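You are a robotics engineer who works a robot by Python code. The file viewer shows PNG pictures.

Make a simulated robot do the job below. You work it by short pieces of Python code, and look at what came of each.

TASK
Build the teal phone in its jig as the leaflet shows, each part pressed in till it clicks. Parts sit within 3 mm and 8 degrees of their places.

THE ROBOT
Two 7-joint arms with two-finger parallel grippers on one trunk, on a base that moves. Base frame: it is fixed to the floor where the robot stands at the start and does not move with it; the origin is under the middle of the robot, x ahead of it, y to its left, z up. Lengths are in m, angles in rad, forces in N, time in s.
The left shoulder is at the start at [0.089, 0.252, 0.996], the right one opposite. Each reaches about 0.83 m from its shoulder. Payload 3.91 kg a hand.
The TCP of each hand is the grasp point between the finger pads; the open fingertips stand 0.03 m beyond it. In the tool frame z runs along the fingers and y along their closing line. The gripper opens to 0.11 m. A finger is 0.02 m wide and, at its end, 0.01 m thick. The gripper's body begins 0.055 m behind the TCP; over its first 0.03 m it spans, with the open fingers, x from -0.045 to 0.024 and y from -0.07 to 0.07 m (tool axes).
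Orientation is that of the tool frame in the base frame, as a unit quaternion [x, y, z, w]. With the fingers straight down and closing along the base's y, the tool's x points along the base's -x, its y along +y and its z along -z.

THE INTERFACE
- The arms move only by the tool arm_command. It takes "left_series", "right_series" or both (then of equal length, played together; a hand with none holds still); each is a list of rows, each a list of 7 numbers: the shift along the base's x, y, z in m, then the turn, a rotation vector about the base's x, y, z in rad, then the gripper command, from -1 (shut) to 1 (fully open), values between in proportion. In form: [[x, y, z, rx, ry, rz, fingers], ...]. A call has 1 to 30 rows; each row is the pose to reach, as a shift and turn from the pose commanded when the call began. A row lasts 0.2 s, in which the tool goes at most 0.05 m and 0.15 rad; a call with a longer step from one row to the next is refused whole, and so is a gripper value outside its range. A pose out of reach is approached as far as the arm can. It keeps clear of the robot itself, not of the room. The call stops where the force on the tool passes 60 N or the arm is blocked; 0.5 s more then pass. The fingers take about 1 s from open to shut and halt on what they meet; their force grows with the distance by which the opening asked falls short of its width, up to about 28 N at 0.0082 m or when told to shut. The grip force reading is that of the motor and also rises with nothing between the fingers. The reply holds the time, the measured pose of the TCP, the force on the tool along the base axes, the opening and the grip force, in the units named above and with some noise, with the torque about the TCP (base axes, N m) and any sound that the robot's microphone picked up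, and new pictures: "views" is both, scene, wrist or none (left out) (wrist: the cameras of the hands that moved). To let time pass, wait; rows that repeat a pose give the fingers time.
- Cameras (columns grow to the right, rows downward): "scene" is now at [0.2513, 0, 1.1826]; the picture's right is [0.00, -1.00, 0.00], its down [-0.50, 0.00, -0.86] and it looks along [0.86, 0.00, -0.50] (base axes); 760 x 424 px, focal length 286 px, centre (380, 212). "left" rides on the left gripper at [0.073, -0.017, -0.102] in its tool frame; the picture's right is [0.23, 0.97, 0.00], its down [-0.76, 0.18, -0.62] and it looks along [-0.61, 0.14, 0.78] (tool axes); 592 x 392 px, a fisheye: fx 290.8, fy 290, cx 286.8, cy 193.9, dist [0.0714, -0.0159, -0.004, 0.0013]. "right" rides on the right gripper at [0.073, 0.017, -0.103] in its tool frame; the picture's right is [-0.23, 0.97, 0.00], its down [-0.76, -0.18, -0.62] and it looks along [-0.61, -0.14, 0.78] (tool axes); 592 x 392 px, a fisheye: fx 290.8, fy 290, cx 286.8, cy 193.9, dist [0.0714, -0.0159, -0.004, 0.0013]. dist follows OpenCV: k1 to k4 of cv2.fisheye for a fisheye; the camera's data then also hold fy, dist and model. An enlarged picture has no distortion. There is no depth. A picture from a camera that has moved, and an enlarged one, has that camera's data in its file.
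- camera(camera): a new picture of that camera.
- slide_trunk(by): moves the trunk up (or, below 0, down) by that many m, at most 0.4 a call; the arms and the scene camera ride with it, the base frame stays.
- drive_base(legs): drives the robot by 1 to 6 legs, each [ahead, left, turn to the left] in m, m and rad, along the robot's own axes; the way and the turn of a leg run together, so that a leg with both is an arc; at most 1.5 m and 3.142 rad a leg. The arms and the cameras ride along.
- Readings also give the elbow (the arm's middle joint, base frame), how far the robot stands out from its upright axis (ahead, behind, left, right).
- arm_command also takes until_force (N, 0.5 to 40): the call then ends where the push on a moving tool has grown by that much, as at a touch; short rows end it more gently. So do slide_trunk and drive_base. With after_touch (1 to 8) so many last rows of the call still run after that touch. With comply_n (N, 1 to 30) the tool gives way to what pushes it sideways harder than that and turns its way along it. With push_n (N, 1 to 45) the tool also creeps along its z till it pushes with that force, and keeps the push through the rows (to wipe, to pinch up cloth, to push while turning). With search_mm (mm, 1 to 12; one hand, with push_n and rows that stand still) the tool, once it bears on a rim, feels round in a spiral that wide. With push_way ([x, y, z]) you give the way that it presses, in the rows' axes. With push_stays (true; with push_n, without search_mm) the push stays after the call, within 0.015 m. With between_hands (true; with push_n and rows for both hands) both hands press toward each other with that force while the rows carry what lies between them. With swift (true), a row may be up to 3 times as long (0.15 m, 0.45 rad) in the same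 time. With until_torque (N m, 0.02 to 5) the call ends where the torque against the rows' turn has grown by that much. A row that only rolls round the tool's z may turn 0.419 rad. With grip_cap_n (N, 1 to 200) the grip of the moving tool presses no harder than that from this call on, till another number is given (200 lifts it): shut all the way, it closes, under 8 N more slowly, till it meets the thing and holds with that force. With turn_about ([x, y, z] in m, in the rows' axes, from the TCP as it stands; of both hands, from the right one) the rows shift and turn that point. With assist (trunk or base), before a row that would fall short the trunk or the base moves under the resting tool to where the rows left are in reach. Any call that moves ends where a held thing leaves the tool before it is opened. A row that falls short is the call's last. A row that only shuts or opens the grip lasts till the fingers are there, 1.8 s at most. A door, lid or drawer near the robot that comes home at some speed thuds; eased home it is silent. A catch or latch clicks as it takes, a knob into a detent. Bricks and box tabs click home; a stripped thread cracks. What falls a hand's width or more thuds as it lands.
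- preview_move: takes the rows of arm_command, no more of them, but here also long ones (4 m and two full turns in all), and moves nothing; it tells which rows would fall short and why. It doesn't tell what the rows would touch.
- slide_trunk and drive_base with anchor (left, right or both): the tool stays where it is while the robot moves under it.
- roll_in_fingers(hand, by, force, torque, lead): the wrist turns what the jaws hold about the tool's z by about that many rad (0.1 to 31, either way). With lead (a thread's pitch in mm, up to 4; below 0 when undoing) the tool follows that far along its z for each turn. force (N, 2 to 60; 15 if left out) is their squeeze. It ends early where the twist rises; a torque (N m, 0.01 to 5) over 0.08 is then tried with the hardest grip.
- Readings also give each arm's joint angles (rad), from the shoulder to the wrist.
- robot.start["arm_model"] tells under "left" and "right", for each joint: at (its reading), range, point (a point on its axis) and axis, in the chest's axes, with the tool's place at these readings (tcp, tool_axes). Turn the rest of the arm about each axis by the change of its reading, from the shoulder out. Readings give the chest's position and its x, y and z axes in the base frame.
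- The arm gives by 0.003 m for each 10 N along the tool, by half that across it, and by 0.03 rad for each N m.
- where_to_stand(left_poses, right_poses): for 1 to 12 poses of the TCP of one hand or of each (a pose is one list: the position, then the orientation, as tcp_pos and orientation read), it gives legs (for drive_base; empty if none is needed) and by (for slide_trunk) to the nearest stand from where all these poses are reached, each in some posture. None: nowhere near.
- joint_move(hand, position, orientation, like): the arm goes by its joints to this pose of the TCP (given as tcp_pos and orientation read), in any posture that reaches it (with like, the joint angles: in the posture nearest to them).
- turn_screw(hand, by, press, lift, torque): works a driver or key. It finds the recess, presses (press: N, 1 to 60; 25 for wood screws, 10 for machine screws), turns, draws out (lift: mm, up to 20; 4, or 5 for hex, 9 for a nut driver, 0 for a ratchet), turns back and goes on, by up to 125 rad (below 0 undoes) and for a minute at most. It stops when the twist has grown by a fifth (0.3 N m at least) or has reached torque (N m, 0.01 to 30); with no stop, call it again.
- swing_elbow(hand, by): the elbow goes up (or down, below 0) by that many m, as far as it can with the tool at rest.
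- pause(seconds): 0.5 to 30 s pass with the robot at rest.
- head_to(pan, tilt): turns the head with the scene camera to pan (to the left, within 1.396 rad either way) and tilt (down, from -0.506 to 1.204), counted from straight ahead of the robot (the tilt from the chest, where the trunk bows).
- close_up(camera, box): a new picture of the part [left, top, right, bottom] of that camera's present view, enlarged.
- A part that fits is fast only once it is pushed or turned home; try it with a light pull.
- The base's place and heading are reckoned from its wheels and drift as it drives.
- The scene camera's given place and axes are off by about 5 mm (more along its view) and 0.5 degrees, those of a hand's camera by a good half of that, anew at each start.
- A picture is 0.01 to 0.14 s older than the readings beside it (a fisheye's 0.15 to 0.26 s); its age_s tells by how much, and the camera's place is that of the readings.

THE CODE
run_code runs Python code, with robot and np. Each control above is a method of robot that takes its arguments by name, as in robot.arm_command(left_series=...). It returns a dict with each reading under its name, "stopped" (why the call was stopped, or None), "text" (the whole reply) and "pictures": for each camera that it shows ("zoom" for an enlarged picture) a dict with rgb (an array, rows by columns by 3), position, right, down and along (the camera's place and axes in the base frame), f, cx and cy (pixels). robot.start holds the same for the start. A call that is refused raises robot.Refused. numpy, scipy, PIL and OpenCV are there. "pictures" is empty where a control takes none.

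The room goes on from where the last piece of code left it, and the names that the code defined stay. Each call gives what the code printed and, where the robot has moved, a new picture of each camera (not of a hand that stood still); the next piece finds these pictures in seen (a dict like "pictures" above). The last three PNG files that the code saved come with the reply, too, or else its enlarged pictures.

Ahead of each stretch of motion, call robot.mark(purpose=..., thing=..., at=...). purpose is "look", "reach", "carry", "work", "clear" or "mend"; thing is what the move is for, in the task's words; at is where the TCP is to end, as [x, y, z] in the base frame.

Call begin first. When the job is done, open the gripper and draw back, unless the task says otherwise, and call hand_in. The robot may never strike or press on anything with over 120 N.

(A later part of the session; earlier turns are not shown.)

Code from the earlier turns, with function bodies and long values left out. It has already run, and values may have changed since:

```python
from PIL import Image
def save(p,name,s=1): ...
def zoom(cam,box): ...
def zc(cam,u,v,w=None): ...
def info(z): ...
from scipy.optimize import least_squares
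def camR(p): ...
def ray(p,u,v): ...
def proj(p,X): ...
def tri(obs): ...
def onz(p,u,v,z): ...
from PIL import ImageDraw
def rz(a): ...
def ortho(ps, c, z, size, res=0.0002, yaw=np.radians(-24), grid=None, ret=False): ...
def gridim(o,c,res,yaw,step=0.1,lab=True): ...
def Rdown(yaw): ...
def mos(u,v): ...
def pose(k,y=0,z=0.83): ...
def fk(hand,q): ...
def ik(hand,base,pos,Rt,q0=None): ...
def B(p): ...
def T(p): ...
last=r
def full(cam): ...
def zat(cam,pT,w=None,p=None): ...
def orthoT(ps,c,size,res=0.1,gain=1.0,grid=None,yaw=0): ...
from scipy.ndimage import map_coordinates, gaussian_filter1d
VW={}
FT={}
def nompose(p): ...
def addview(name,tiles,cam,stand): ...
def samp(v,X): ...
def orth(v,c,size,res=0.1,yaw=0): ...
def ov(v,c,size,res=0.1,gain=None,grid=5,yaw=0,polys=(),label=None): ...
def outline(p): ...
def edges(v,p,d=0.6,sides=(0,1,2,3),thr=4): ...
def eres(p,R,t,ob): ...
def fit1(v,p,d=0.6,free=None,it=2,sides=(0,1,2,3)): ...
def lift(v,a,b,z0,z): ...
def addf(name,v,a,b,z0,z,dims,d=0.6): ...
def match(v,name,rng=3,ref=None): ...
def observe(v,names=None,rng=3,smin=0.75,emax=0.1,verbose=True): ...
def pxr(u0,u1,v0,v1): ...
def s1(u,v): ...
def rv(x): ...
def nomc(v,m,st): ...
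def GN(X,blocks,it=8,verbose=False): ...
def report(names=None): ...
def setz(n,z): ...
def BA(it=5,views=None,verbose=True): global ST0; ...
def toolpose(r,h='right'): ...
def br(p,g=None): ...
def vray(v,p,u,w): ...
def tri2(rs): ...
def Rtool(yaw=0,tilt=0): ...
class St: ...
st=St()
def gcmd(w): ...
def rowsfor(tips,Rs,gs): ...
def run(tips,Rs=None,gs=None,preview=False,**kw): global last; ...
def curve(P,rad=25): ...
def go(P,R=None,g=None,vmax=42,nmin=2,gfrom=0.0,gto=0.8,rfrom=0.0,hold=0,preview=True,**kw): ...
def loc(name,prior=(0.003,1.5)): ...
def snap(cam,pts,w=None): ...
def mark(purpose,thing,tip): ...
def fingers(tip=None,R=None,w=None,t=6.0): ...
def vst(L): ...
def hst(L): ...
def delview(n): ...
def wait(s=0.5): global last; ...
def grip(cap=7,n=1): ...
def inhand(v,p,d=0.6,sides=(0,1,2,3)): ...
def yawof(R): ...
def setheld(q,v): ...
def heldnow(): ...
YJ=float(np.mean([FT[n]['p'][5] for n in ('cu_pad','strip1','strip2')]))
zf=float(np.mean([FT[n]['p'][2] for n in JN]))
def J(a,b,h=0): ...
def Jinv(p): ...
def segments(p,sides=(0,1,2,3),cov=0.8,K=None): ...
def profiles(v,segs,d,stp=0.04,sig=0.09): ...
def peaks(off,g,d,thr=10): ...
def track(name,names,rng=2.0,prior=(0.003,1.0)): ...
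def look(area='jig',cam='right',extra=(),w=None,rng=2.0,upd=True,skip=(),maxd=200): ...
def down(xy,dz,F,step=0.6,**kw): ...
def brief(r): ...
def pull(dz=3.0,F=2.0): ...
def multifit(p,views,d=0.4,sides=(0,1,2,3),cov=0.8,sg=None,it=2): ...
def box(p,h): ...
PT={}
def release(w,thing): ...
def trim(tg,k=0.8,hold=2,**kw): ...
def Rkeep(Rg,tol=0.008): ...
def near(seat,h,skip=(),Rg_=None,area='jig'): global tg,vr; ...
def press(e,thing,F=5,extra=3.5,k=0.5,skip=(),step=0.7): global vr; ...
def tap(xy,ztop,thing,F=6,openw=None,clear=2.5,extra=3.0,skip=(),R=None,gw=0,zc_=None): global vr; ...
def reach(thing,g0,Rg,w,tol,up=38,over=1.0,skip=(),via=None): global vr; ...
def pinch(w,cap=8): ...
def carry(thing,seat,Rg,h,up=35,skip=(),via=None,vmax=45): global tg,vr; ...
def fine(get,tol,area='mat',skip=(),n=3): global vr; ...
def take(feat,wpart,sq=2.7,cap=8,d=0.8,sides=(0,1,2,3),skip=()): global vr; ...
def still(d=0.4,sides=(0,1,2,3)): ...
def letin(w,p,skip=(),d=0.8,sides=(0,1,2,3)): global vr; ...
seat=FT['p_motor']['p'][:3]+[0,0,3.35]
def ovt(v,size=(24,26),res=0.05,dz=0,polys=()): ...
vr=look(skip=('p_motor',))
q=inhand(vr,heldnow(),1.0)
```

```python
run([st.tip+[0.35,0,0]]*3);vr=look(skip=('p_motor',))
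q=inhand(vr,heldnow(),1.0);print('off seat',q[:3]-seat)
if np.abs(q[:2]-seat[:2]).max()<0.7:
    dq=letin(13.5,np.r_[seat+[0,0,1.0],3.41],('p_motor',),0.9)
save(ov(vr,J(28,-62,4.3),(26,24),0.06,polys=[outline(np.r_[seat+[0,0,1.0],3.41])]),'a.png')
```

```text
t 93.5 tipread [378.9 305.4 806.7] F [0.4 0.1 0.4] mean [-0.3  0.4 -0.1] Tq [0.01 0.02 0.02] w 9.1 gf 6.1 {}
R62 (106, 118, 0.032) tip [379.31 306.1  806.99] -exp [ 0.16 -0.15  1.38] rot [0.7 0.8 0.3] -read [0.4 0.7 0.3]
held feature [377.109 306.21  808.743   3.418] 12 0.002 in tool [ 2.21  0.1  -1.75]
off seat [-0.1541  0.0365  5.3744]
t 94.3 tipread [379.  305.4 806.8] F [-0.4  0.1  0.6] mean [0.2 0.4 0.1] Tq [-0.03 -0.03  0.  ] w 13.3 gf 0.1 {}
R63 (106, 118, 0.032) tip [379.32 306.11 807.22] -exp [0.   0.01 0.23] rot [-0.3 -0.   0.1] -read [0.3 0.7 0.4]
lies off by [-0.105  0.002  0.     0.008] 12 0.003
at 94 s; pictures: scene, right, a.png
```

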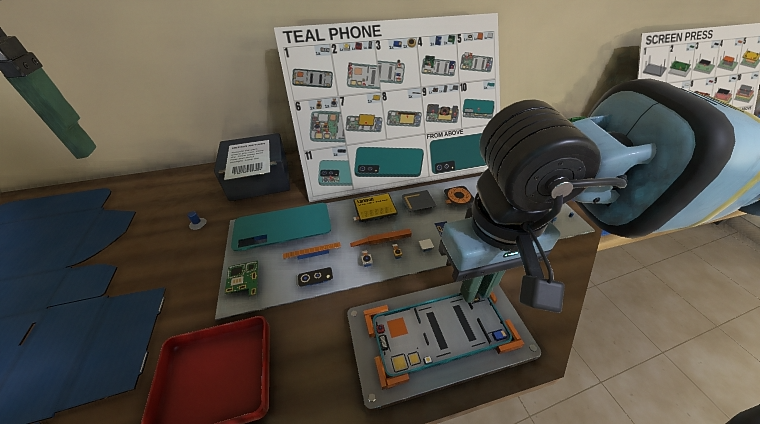

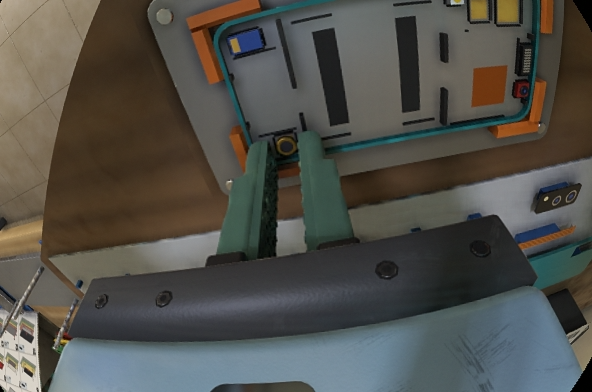

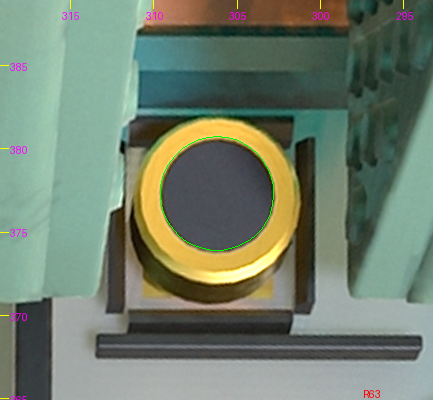

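```python
def fine(get,tol,area='mat',skip=(),n=4):
    global vr
    cum=np.zeros(3);base=[st.tip.copy()]
    for i in range(n):
        e=get()-st.tip
        if (np.abs(e)<=tol).all(): break
        c=get()-np.mean(base,0)-cum
        if i>0 and not moved or np.linalg.norm(c)<0.15: c=c+e/np.linalg.norm(e)*0.35
        p0=st.tip.copy();cum+=c
        run(([st.tip+c*0.6] if np.linalg.norm(c)>2.5 else [])+[st.tip+c]*3);vr=look(area,skip=skip)
        moved=np.linalg.norm(st.tip-p0)>0.25
        if moved: base.append(st.tip-cum)
    e=get()-st.tip;print('to go',e.round(2));return e
r=tap(J(23.5,-65.3),zf+3.8,'vibration motor',skip=('p_motor',),clear=3.7,extra=3.5,gw=0.8)
save(ov(vr,J(25,-65,4.5),(36,30),0.15),'a.png')
```

```text
t 95.2 tipread [371.5 304.1 806.3] F [-0.2 -0.5  0.1] mean  Tq [-0.05  0.01  0.01] w 0.0 gf 3.3 {}
t 97.2 tipread [373.3 302.7 804.1] F [ 0.1 -0.9  0.2] mean  Tq [0.02 0.01 0.  ] w 0.0 gf 2.9 {'stopped': 'stopped in row 7 (right hand): the force on the tool changed by as much as was asked', 'heard': 'snap'}
R64 (109, 118, 0.035) tip [372.83 302.86 803.98] -exp [-1.44  1.37 -1.34] rot [-0.8 -2.1 -0.1] -read [-0.5  0.2 -0.1]
tipJ [ 23.92 -65.4    3.96]
at 97 s; pictures: scene, right, a.png
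```

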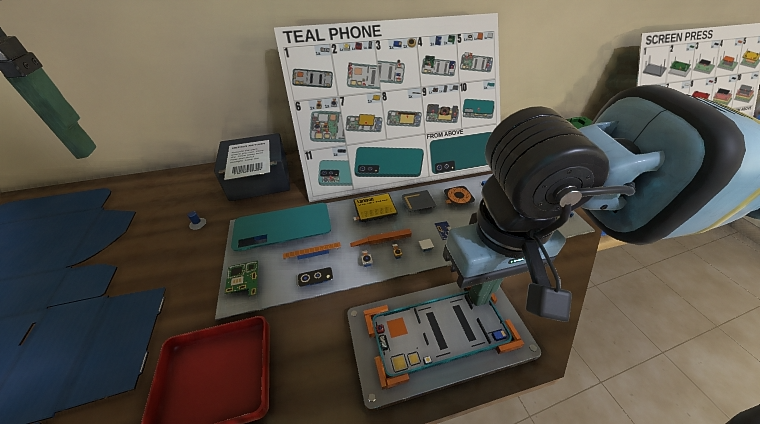

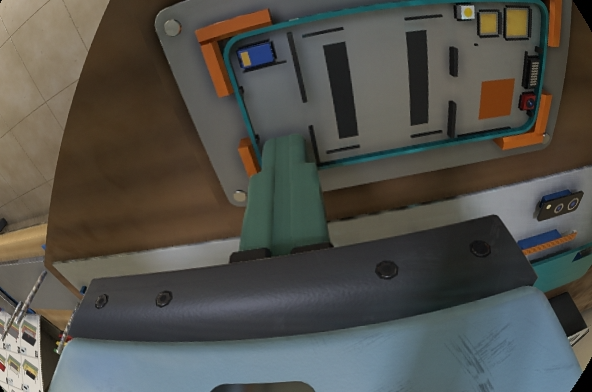

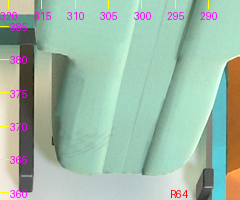

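```python
FT['p_motor']['gone']=True;FT['motor_in']=dict(p=np.r_[FT['p_motor']['p'][:3]+[0,0,3.35],3.41],ref='S3',jig=True)
def ovJ(v,a,b,h,size,res=0.08,polys=(),grid=5,gain=None):
    o=ov(v,J(a,b,h),size,res,grid=0,yaw=YJ,polys=polys,gain=gain);im=Image.fromarray(o);d=ImageDraw.Draw(im);H,W=o.shape[:2]
    for x in np.arange(np.ceil((a-H/2*res)/grid),np.floor((a+H/2*res)/grid)+1)*grid:
        y=H/2-(x-a)/res; d.line([(0,y),(8,y)],fill=(255,255,0)); d.text((10,y-5),'%g'%x,fill=(255,0,255))
    for x in np.arange(np.ceil((b-W/2*res)/grid),np.floor((b+W/2*res)/grid)+1)*grid:
        u=W/2-(x-b)/res; d.line([(u,0),(u,8)],fill=(255,255,0)); d.text((u-6,10),'%g'%x,fill=(255,0,255))
    return np.array(im)
def scan(v,P0,P1,wdir,wid=2.0,thr=12):
    P0=np.array(P0,float);P1=np.array(P1,float);L=np.linalg.norm(P1-P0);s=np.arange(0,L,0.03);n=(P1-P0)/L
    X=P0+s[None,:,None]*n+np.linspace(-wid/2,wid/2,15)[:,None,None]*np.array(wdir,float)
    im,m=samp(v,X);im=im.mean(0);g=gaussian_filter1d(im,3,axis=0,order=1)/0.03;G=np.linalg.norm(g,axis=1)
    return [(s[i],g[i].sum()) for i in range(3,len(s)-3) if G[i]>=G[i-1] and G[i]>G[i+1] and G[i]>max(thr,0.12*G.max())]
def scanJ(v,axis,at,lo,hi,h=0,wid=2):
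    P=(lambda x:J(x,at,h)) if axis=='a' else (lambda x:J(at,x,h));w=rz(YJ)[:,1 if axis=='a' else 0]
    print(v,axis,'at',at,[(round(float(lo+s),2),int(g)) for s,g in scan(v,P(lo),P(hi),w,wid)])
print({v:Jinv(VW[v]['t']).round(0) for v in ('R1','R57','R11','S0','R48')})
for v in ('R57','R1'):
    scanJ(v,'a',-57,-24,-17);scanJ(v,'b',-15,-56,-46);scanJ(v,'b',-13,-80,-74,wid=0.6)
for v in ('R11','R1'): scanJ(v,'a',-72,18,25)
c=FT['con_s']['p']
PT['sub']=multifit([512.1,285.2,788.0,20,12,c[5]],['R1','S0','S3','R41','R45'],0.8)
c=FT['con_m']['p']
save(vst([hst([ov(v,PT['sub'][:3],(34,48),0.08,polys=box(PT['sub'],0.85)) for v in ('R45','S3')]+[ov('S3',(494,617,796.9),(56,68),0.1)]),hst([ovJ('R1',0,-62,0,(42,76),0.1),ovJ('S55',0,48,0,(70,76),0.1)])]),'a.png')
```

```text
{'R1': array([-110.,   21.,  353.]), 'R57': array([-46., -46., 136.]), 'R11': array([-100.,   46.,  138.]), 'S0': array([-116., -272.,  382.]), 'R48': array([-100.,  -50.,  137.])}
R57 a at -57 [(-21.24, -619), (-20.94, 137), (-20.73, -184), (-20.07, 530), (-19.59, 142)]
R57 b at -15 [(-52.4, -769), (-50.42, -126), (-50.12, 394), (-47.96, 99)]
R57 b at -13 [(-79.88, -30), (-78.89, -160), (-78.59, 120), (-77.45, 150), (-76.97, 135)]
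R1 a at -57 [(-21.21, -419), (-19.98, 504)]
R1 b at -15 [(-53.63, 66), (-53.18, -534), (-50.9, 111), (-50.0, 316)]
R1 b at -13 [(-79.79, -53), (-79.1, -47), (-77.93, -48), (-77.51, 369), (-77.09, -44)]
R11 a at -72 [(20.46, -612), (21.69, 148), (22.14, -115), (22.62, 557)]
R1 a at -72 [(20.52, -391), (21.9, 466), (22.35, -69)]
[512.322 285.484 788.067  19.608  12.144  -0.04 ] 70 0.029
at 97 s; pictures: a.png
```

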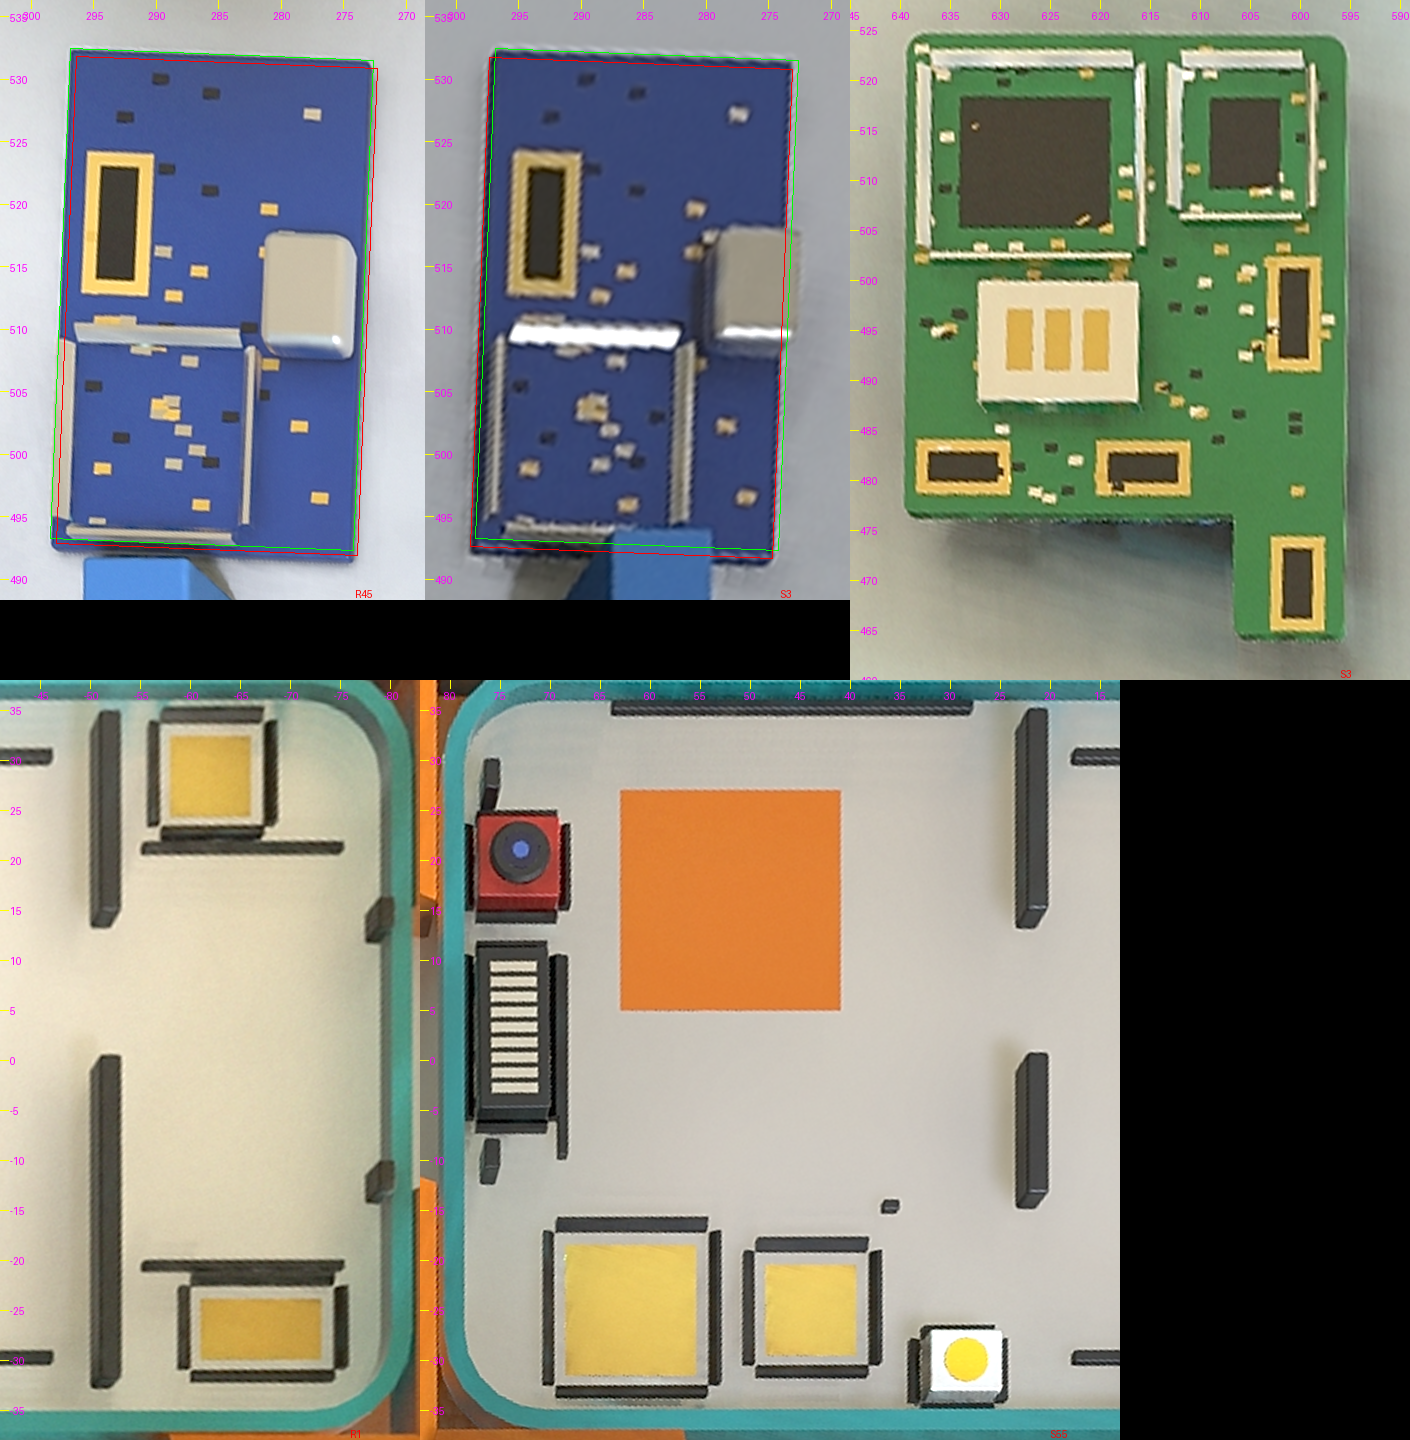

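```python
ys=-0.041;cs=FT['con_s']['p'];subc=cs[:3]-rz(ys)@np.array([6.03,7.7,0])
Rg=Rtool(ys);g0=np.r_[(subc+rz(ys)@np.array([-4,0,0]))[:2],787.65]
reach('blue board',g0,Rg,33,None,over=3.0)
e=g0-st.tip;print('to go',e.round(2))
vs=look('jig','scene');A=ovJ(vs,25,-62,3.35,(30,30),0.1,polys=[outline(FT['motor_in']['p'])])
assert np.abs(e[:2]).max()<2.5
down(g0[:2],-e[2]+2.0,2.5,step=0.8);vr=look('mat');print('to go',(g0-st.tip).round(2))
save(hst([A,ov(vr,st.tip,(56,48),0.1,polys=fingers())]),'a.png')
```

```text
t 100.0 tipread [506.5 285.1 789.9] F [-0.   0.3  0.4] mean [-0.  -0.4 -0.1] Tq [0.03 0.   0.  ] w 33.0 gf 0.1 {}
R65 (91, 290, 0.046) tip [507.15 285.84 790.45] -exp [-0.86  0.12 -0.2 ] rot [0.1 3.8 1.4] -read [0.6 0.7 0.5]
to go [ 0.86 -0.12 -2.8 ]
S66 (129, 130, 0.03)
t 101.8 tipread [508.9 286.  788.3] F [-0.4  0.6  0.6] mean  Tq [-0.    0.01 -0.02] w 33.0 gf 0.0 {'stopped': 'stopped in row 6 (right hand): the force on the tool changed by as much as was asked'}
R67 (90, 290, 0.05) tip [508.27 286.19 787.52] -exp [-1.21 -0.57 -1.33] rot [-0.5  0.2  0.2] -read [-0.6  0.2 -0.8]
to go [-0.26 -0.47  0.13]
at 102 s; pictures: scene, right, a.png
```

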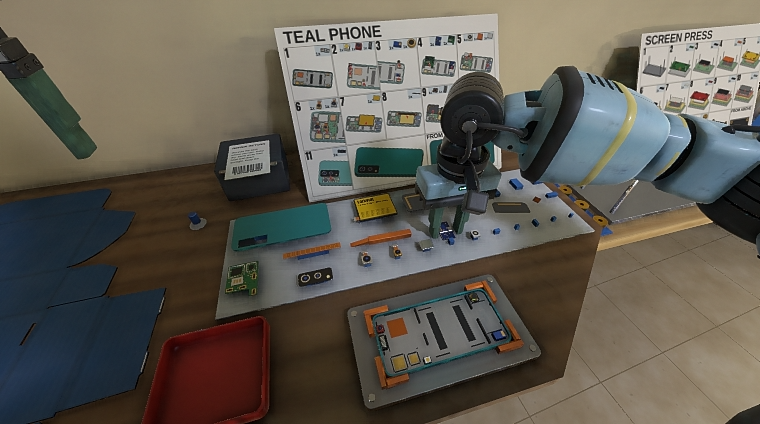

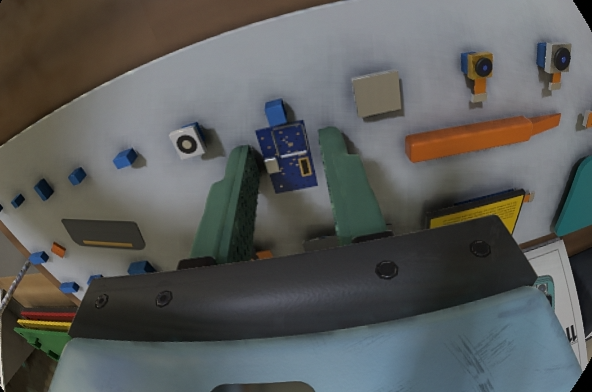

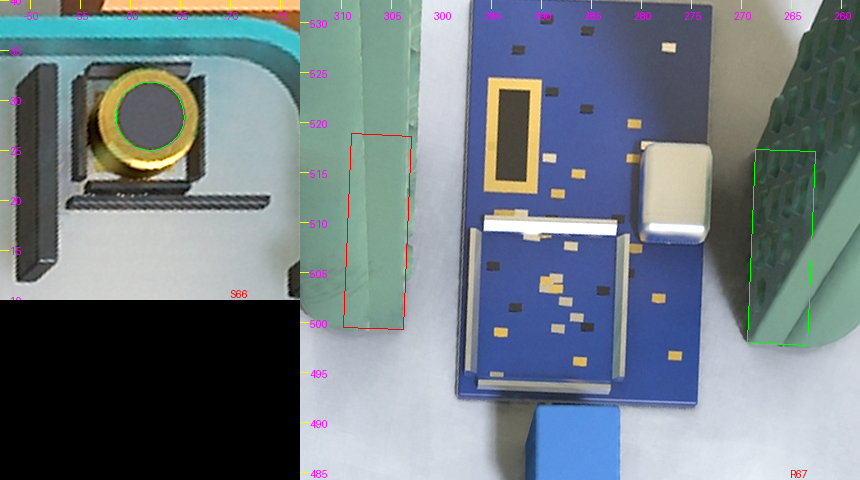

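```python
def fitrigid(v,pose,items,d=0.8,verbose=True):
    # pose (a,b,z,yaw); items: list of (local feature params, sides, cov)
    V=VW[v];pose=np.array(pose,float);p0=pose.copy()
    for dd in (d,0.3):
        obs=[]
        for it in items:
            p=place(pose,it[0]);sg=segments(p,it[1],it[2]);off,g=profiles(V,sg,dd+0.4);o=peaks(off,g,dd,12)
            ob=[np.r_[s[0],(s[3]+x*s[4]-V['t'])@V['R']] for s,x in zip(sg,o) if np.isfinite(x)]
            if ob: obs.append((it[0],np.array(ob)))
        def f(x):
            P=np.r_[x[:2],pose[2],x[2]];return np.concatenate([eres(place(P,l),V['R'],V['t'],ob)/0.06 for l,ob in obs]+[(x-p0[[0,1,3]])/[5,5,0.1]])
        x=least_squares(f,pose[[0,1,3]],loss='soft_l1').x
        s=least_squares(f,x,loss='cauchy');pose[[0,1,3]]=s.x
    if verbose: print('pose',pose.round(3),'change',(pose-p0).round(3),'inliers',int((np.abs(s.fun[:-3])<2).sum()),'/',len(s.fun)-3)
    return pose
def place(pose,l):
    l=np.array(l,float);p=l.copy();p[:3]=pose[:3]+rz(pose[3])@l[:3]
    if len(l)==6: p[5]+=pose[3]
    return p
def hold(pose,v):
    V=VW[v];st.h=np.r_[V['Rt'].T@(pose[:3]-V['tip']),0,0,pose[3]-yawof(V['Rt'])];print('in tool',st.h[[0,1,2,5]].round(3))
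def hpose(): return heldnow()[[0,1,2,5]]
def polys(pose,items): return [outline(place(pose,it[0])) for it in items]
SUB=[([0,0,-0.05,20,12.03,0],(0,1,3),0.9),([6.03,7.7,0,5.7,2.7,0],(0,1,2,3),0.8)]
sp=fitrigid(vr,np.r_[subc,ys],SUB)
print(fit1(vr,place(sp,SUB[1][0]))[0]-place(sp,SUB[1][0]))
pinch(21.8,7)
vr=look('mat',skip=('con_s',));sp=fitrigid(vr,sp+[0,0.4,0,0],SUB);hold(sp,vr);FT['con_s']['gone']=True
save(ov(vr,sp[:3],(40,48),0.08,polys=fingers()+polys(sp,SUB)),'a.png')
```

```text
pose [511.908 285.965 788.176  -0.043] change [-0.096  0.406  0.    -0.002] inliers 13 / 17
[ 0.0229 -0.4191  0.     -0.0274 -0.0341  0.0028]
t 103.4 tipread [508.8 286.1 788.3] F [ 1.2 -0.1 -0.3] mean [-0.  -0.1 -0.2] Tq [-0.02 -0.03 -0.01] w 23.8 gf 7.0 {}
R68 (77, 282, 0.035) tip [508.22 286.18 787.54] -exp [-0.04 -0.02  0.02] rot [ 0.1  0.3 -0.4] -read [-0.6  0.1 -0.8]
pose [511.906 286.114 788.176  -0.051] change [-0.002 -0.251  0.    -0.008] inliers 12 / 19
in tool [-3.678  0.082 -0.648 -0.011]
at 103 s; pictures: scene, right, a.png
```

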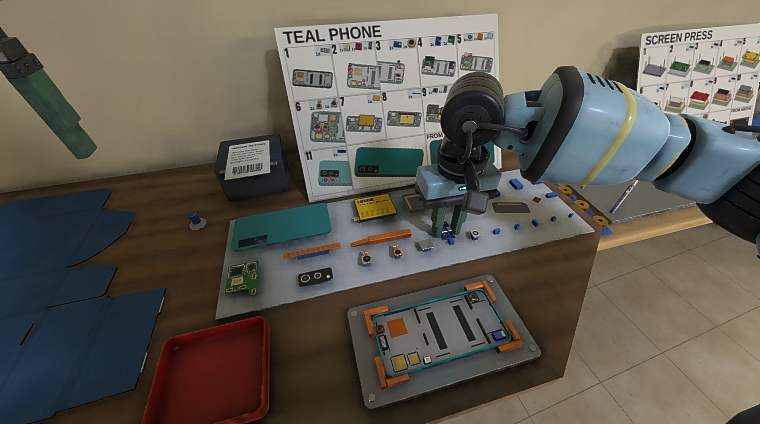

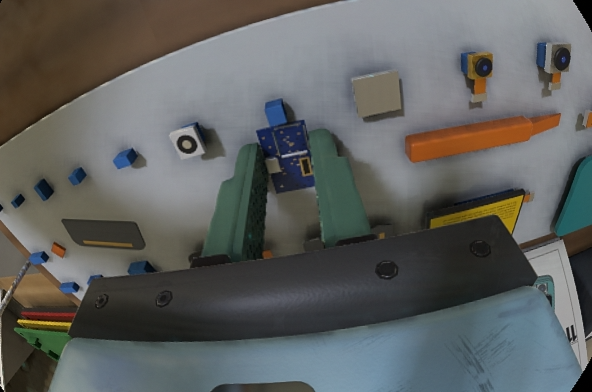

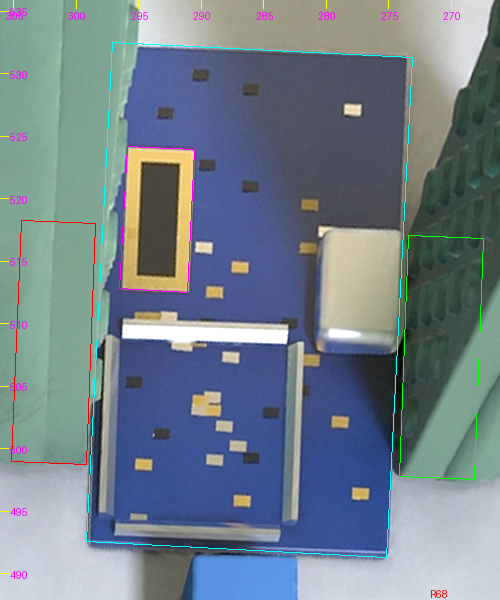

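```python
st.h[5]=-0.002
seat=J(0,-64.85,1.0);Rg=Rtool(YJ-st.h[5])
e=carry('blue board',seat,Rg,8.5)
sp=fitrigid(vr,hpose(),SUB)
save(ov(vr,sp[:3],(46,52),0.08,polys=fingers()+polys(sp,SUB)),'a.png')
```

```text
t 106.5 tipread [345.5 301.3 808.6] F [-0.1 -0.4  0.5] mean [ 0.1  0.1 -0.2] Tq [-0.02 -0.02  0.  ] w 23.7 gf 6.9 {}
R69 (116, 130, 0.034) tip [345.74 301.81 809.17] -exp [ 0.5  -1.68  0.3 ] rot [ 2.6 -2.4  0.3] -read [0.2 0.5 0.6]
to go [-0.5   1.68 -8.81]
pose [349.35  301.854 809.824  -0.008] change [-0.063 -0.021  0.    -0.002] inliers 16 / 19
at 107 s; pictures: scene, right, a.png
```

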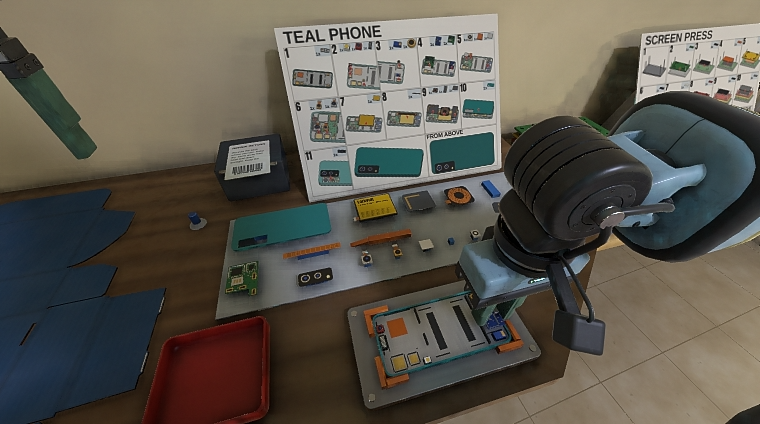

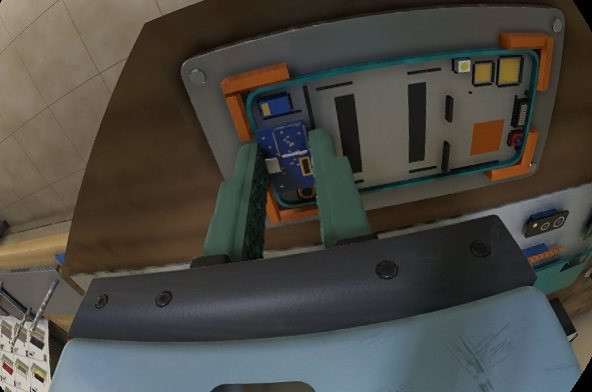

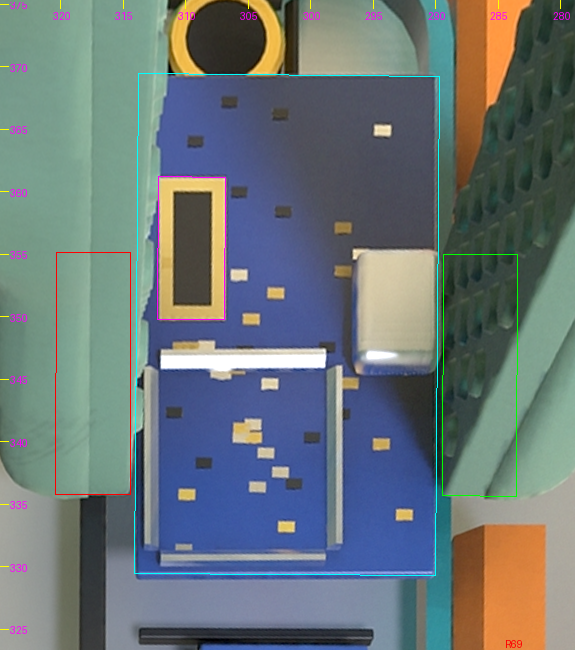

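```python
hold(sp,vr)
e=fine(lambda:np.r_[(seat-st.R@st.h[:3])[:2],zf+6.4],[0.42,0.5,0.9],'jig')
if abs(e[0])<0.5 and abs(e[1])<0.6:
    run([st.tip]*2,gs=[28,28]);vr=look()
    sp=fitrigid(vr,np.r_[J(0,-65,2.0),YJ],SUB)
save(ovJ(vr,0,-65,2,(40,50),0.08,polys=polys(np.r_[J(0,-65,2.0),YJ],SUB)),'a.png')
```

```text
in tool [-3.615  0.061 -0.649 -0.004]
t 107.4 tipread [345.6 304.8 805.1] F [-0.5  0.2 -0.1] mean [ 0.2 -0.6 -0.1] Tq [ 0.04  0.04 -0.01] w 23.7 gf 6.4 {}
R70 (115, 130, 0.043) tip [345.1  304.16 805.71] -exp [-0.2   0.66 -0.7 ] rot [-1.1 -0.6 -1. ] -read [-0.5 -0.6  0.6]
t 108.1 tipread [345.8 304.7 805.3] F [ 0.5  0.2 -0.1] mean [-0.1 -0.5 -0.2] Tq [ 0.01 -0.04  0.  ] w 23.7 gf 7.4 {}
R71 (117, 130, 0.045) tip [345.35 304.18 805.95] -exp [ 0.15  0.34 -0.12] rot [ 0.1 -0.2  0.2] -read [-0.4 -0.6  0.7]
t 108.8 tipread [345.4 303.8 806.1] F [ 0.8 -0.2 -0.6] mean [-0.4 -0.1 -0.1] Tq [ 0.01 -0.02 -0.03] w 23.7 gf 6.9 {}
R72 (120, 130, 0.036) tip [345.23 303.38 806.74] -exp [-0.1  -0.58  0.63] rot [ 0.7 -0.   0.2] -read [-0.1 -0.4  0.6]
to go [ 0.07  0.13 -0.32]
t 109.8 tipread [345.2 303.7 806.1] F [0.8 0.2 0.4] mean [-0.2 -0.1 -0.2] Tq [0. 0. 0.] w 27.7 gf 0.2 {}
R73 (120, 130, 0.038) tip [345.28 303.52 806.49] -exp [ 0.04  0.14 -0.25] rot [ 0.1  0.5 -0.3] -read [ 0.1 -0.2  0.4]
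pose [349.247 303.58  802.018  -0.004] change [0.331 0.179 0.    0.001] inliers 15 / 21
at 110 s; pictures: scene, right, a.png
```

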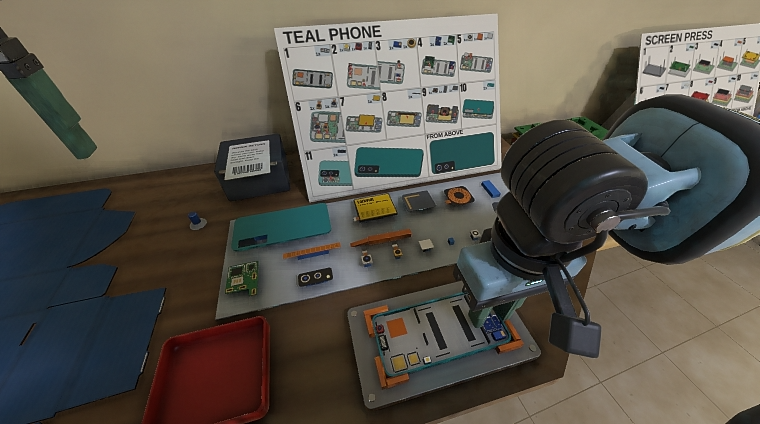

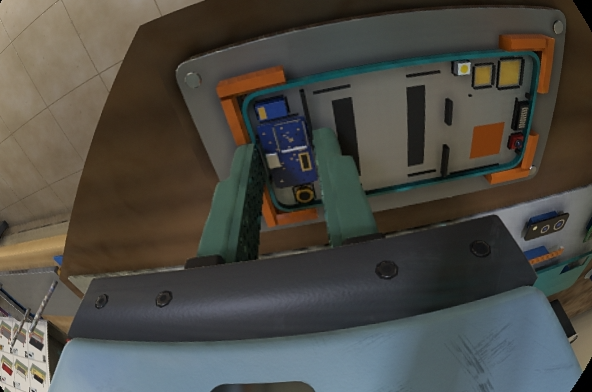

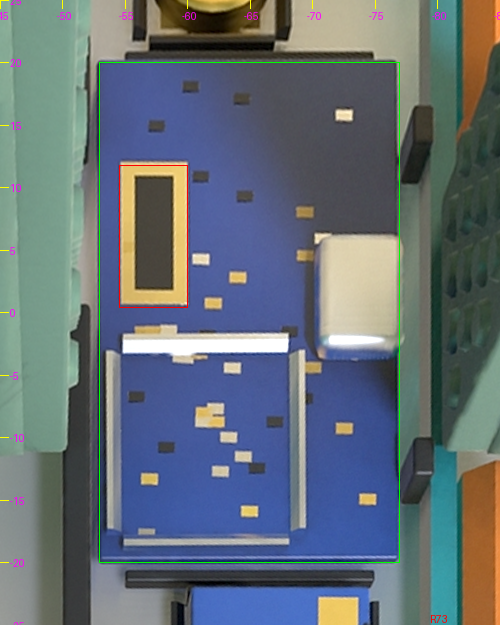

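```python
r=tap(J(0,-64.3),zf+4.3,'blue board',clear=3.7,extra=4,gw=0.8,F=8)
save(ovJ(vr,0,-65,1,(40,50),0.1,polys=polys(np.r_[J(0,-65,1.0),YJ],SUB)),'a.png')
```

```text
t 111.3 tipread [349.6 304.6 808.5] F [ 0.3 -0.2 -0.1] mean  Tq [-0.02  0.02 -0.02] w 12.7 gf 0.1 {}
t 114.1 tipread [349.6 305.5 805.6] F [-0.2  0.2  1.4] mean  Tq [ 0.01 -0.01  0.01] w 0.1 gf 22.0 {'stopped': 'stopped in row 9 (right hand): the force on the tool changed by as much as was asked', 'heard': 'snap'}
R74 (111, 130, 0.036) tip [349.32 304.2  804.37] -exp [ 0.4  -0.89 -0.75] rot [-0.6  1.1 -0.7] -read [-0.2 -1.4 -1.2]
tipJ [  0.4  -64.2    4.35]
at 114 s; pictures: scene, right, a.png
```

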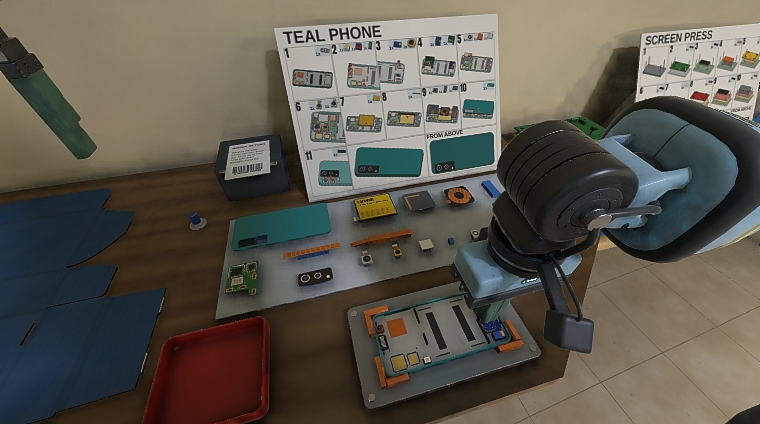

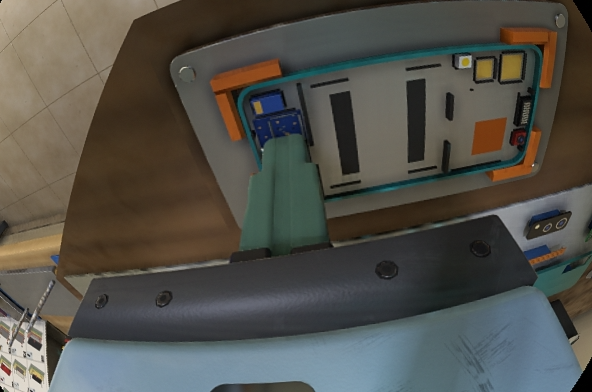

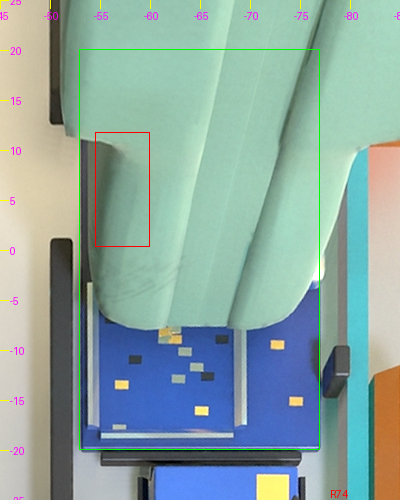

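```python
for v in ('R1','R11','S66'):
    scanJ(v,'a',58 if v=='R11' else 45,31,37);scanJ(v,'b',-8.3,66,72,wid=0.6);scanJ(v,'b',-8,19,26)
scanJ('R1','a',36,-18,-12,wid=0.4)
vv=['S3','S0','L0','R1','R0']
pm=multifit([500.5,617.4,796.95,24,22,-0.008],vv,0.6,sides=(0,1,3),sg=[2,2,1,0.01,1,0.05])
for n in ('con_m','con_b','con_1','con_2','sim_m'):
    print(n,((FT[n]['p'][:3]-pm[:3])@rz(pm[5])+[10,46,0]).round(2),FT[n]['p'][3:].round(3))
Rg=Rtool(pm[5]);g0=np.r_[(pm[:3]+rz(pm[5])@np.array([-1,0,0]))[:2],795.9]
reach('green board',g0,Rg,54,None,over=0.2,up=40)
print('to go',g0-st.tip)
vs=look('jig','scene');sp=fitrigid(vs,np.r_[J(0,-65,1.0),YJ],SUB)
save(hst([ov(vr,(495,617,797),(70,70),0.1,polys=fingers()+[outline(pm)]),ovJ(vs,0,-65,1,(40,50),0.1,polys=polys(np.r_[J(0,-65,1.0),YJ],SUB))]),'a.png')
```

```text
R1 a at 45 [(34.36, -483), (34.84, 71), (35.23, -58), (36.4, 108)]
R1 b at -8.3 [(68.4, -556), (69.57, 523)]
R1 b at -8 [(21.31, -650), (23.17, -108), (23.59, 476)]
R11 a at 58 [(34.33, -487)]
R11 b at -8.3 [(68.37, -526), (69.6, 679)]
R11 b at -8 [(22.69, -77), (23.08, 87), (23.5, 586)]
S66 a at 45 [(34.39, -753), (34.99, 238), (35.32, -260), (36.07, 66)]
S66 b at -8.3 [(67.83, 119), (68.16, -928), (68.97, -134), (69.3, 817)]
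S66 b at -8 [(19.78, 124), (20.14, -945), (22.06, -143), (22.39, 157), (23.47, 655)]
R1 a at 36 [(-15.42, -629), (-14.52, -77), (-14.04, 635)]
[500.338 617.209 797.124  24.     22.079  -0.006] 75 0.025
con_m [ 6.25 29.31 -0.09] [ 5.695  2.684 -0.004]
con_b [-20.71  28.82  -0.1 ] [ 4.704  2.691 -0.009]
con_1 [-9.2  62.32 -0.13] [ 2.688  4.704 -0.008]
con_2 [-9.21 44.33 -0.12] [ 2.702  4.711 -0.009]
sim_m [ 2.3  52.28  1.53] [ 3.068  1.306 -0.011]
t 117.9 tipread [499.2 616.9 793.9] F [0.3 0.3 0. ] mean [-0.1 -0.3  0.2] Tq [-0.    0.01 -0.01] w 53.8 gf 0.1 {}
R75 (88, 88, 0.036) tip [498.07 617.3  795.24] -exp [-1.26  0.09 -0.86] rot [1.1 0.4 0.6] -read [-1.1  0.4  1.3]
to go [ 1.2633 -0.0856  0.6565]
S76 (129, 130, 0.03)
pose [349.295 302.951 801.018   0.036] change [ 0.379 -0.45   0.     0.042] inliers 14 / 18
at 118 s; pictures: scene, right, a.png
```

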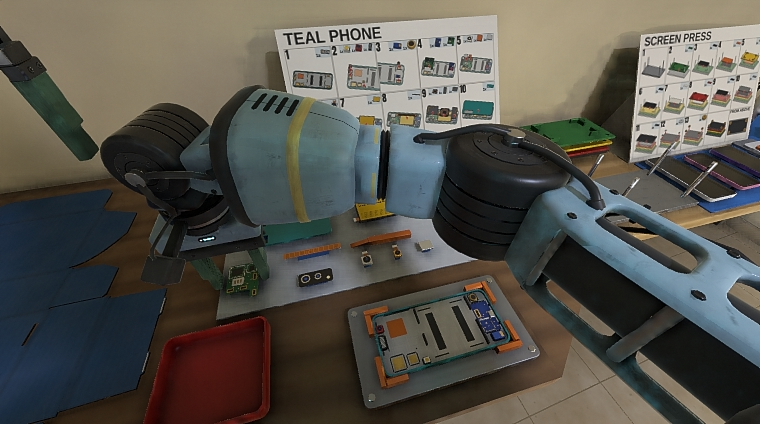

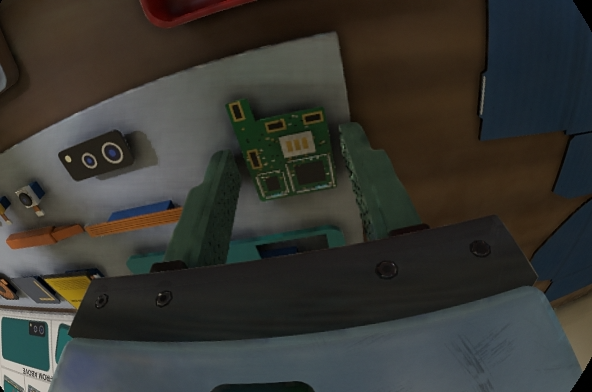

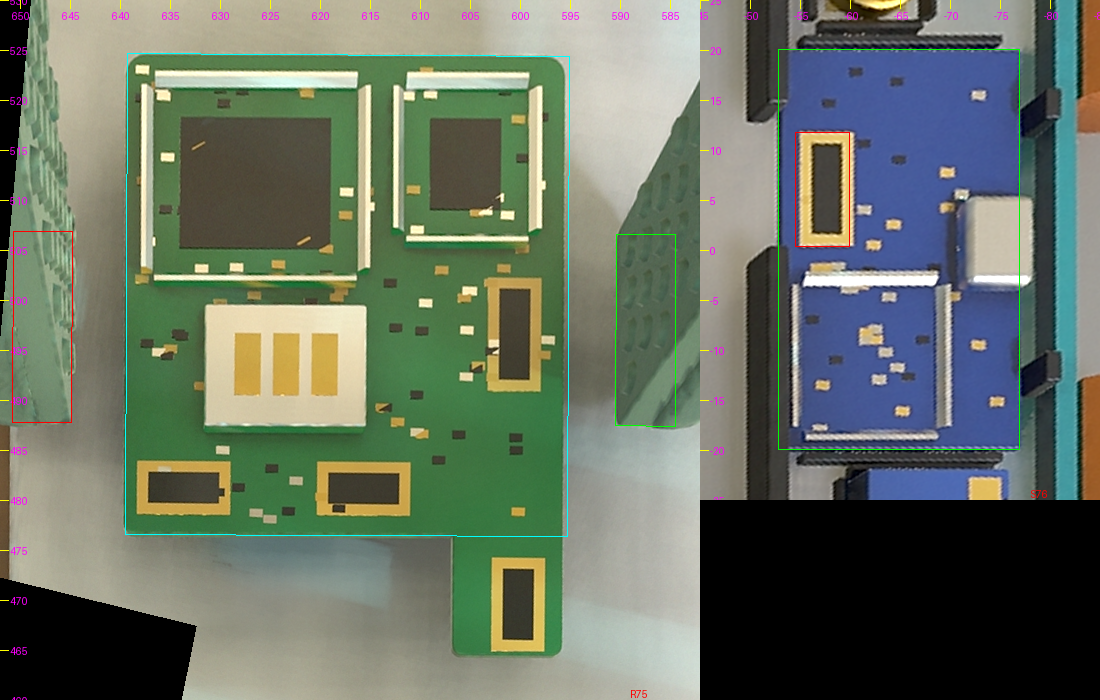

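```python
MAIN=[(np.r_[(FT[n]['p'][:3]-pm[:3])@rz(pm[5]),FT[n]['p'][3:5],0],(0,1,2,3),0.8) for n in ('con_m','con_b','con_1','con_2','sim_m')]
MO=[([0,0,0,24,22.05,0],(0,1,3),0.8)]
mp=fitrigid(vr,pm[[0,1,2,5]],MAIN);mo=fitrigid(vr,pm[[0,1,2,5]],MO)
VW[vr]['keep']=True;vmain=vr
pinch(41.6,8)
sk=('con_m','con_b','con_1','con_2','sim_m')
vr=look('mat');mp=fitrigid(vr,mp,MAIN);hold(mp,vr)
for n in sk: FT[n]['gone']=True
assert 43<last['right_grip_width']*1000<44.6
seat=J(9.95,45.96,1.0);Rg=Rtool(YJ-st.h[5])
FT['con_s_in']=dict(p=fit1(vs,np.r_[J(6.1,-57.35,1.0),5.7,2.7,YJ],0.4)[0],ref='S3',jig=True);print(Jinv(FT['con_s_in']['p']))
e=carry('green board',seat,Rg,9.0,skip=('cu_pad',))
mp=fitrigid(vr,hpose(),MAIN)
save(ov(vr,mp[:3]+[-5,0,0],(70,70),0.12,polys=fingers()+polys(mp,MAIN+MO)),'a.png')
```

```text
pose [500.34  617.22  797.124  -0.005] change [0.002 0.011 0.    0.   ] inliers 40 / 40
pose [500.377 617.693 797.124  -0.005] change [0.039 0.484 0.    0.   ] inliers 10 / 15
t 119.1 tipread [499.  616.9 793.9] F [-0.4 -0.1  0.7] mean [-0.1  0.2  0.1] Tq [0.01 0.01 0.01] w 43.6 gf 5.0 {}
R77 (88, 88, 0.045) tip [497.81 617.46 795.21] -exp [-0.27  0.16 -0.03] rot [-0.2  3.1  0.5] -read [-1.2  0.6  1.3]
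pose [500.344 617.24  797.124  -0.003] change [0.004 0.021 0.    0.002] inliers 40 / 40
in tool [-2.53  -0.21  -1.921  0.002]
[  6.0866 -57.6661   1.    ]
t 122.6 tipread [357.5 416.4 807. ] F [ 0.7 -0.6  0.3] mean [-0.2 -0.1 -0.1] Tq [ 0.02 -0.01  0.  ] w 43.6 gf 5.2 {}
R78 (112, 126, 0.045) tip [359.04 414.72 807.34] -exp [ 2.04  0.19 -0.76] rot [1.3 0.8 1.6] -read [ 1.6 -1.6  0.3]
to go [-2.04 -0.19 -8.24]
pose [361.536 414.48  809.253  -0.004] change [-0.03  -0.012  0.    -0.   ] inliers 40 / 40
at 123 s; pictures: scene, right, a.png
```

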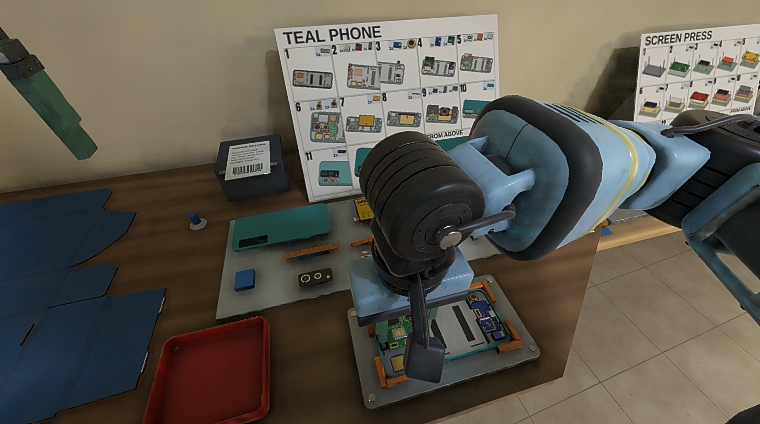

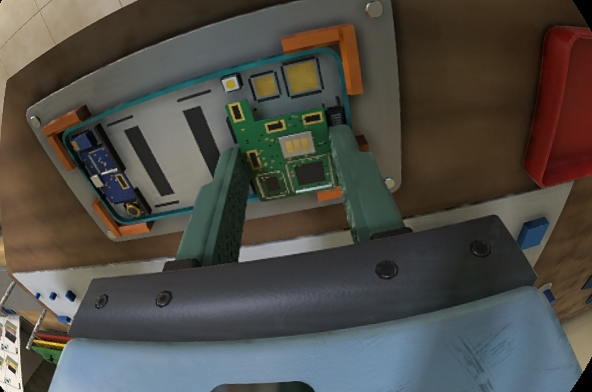

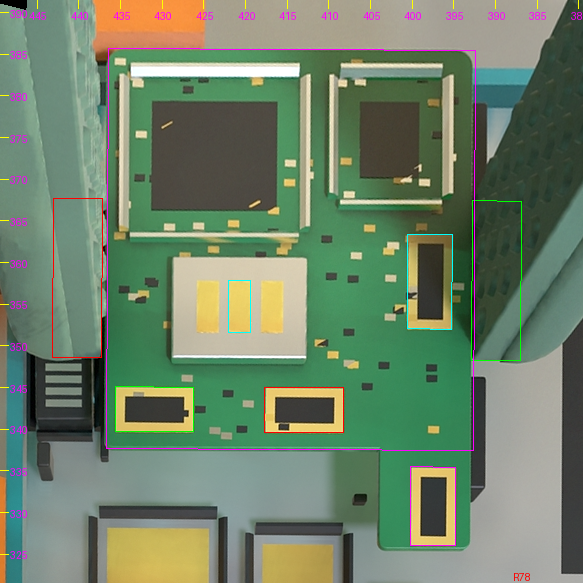

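```python
hold(mp,vr);seat=J(9.95,45.70,1.0);FT['cu_pad']['gone']=True
e=fine(lambda:np.r_[(seat-st.R@st.h[:3])[:2],zf+6.2],[0.42,0.42,1.0],'jig')
if np.abs(e[:2]).max()<0.5:
    run([st.tip]*2,gs=[47.5,47.5]);vr=look()
    mp=fitrigid(vr,np.r_[seat+[0,0,1.2],YJ],MAIN)
save(ovJ(vr,5,46,2.2,(60,70),0.1,polys=polys(np.r_[seat+[0,0,1.2],YJ],MAIN)),'a.png')
```

```text
in tool [-2.5   -0.221 -1.921  0.002]
t 123.3 tipread [356.2 414.  805.8] F [ 0.6 -0.4  0.1] mean [-0.2  0.1 -0.2] Tq [-0.03 -0.03 -0.02] w 43.6 gf 5.0 {}
R79 (111, 126, 0.042) tip [356.96 414.14 806.38] -exp [-0.06 -0.14  0.16] rot [ 0.3  0.4 -0.2] -read [0.7 0.2 0.6]
to go [ 0.06  0.14 -0.16]
t 123.9 tipread [356.1 413.9 805.8] F [ 0.9 -0.7  0.1] mean [-0.1 -0.4 -0.4] Tq [ 0.    0.02 -0.02] w 47.6 gf 0.1 {}
R80 (116, 126, 0.046) tip [356.88 414.29 806.37] -exp [-0.08  0.15 -0.01] rot [0.2 0.2 0.4] -read [0.7 0.4 0.6]
pose [359.459 413.992 802.218  -0.005] change [-0.061 -0.048  0.     0.001] inliers 40 / 40
at 124 s; pictures: scene, right, a.png
```

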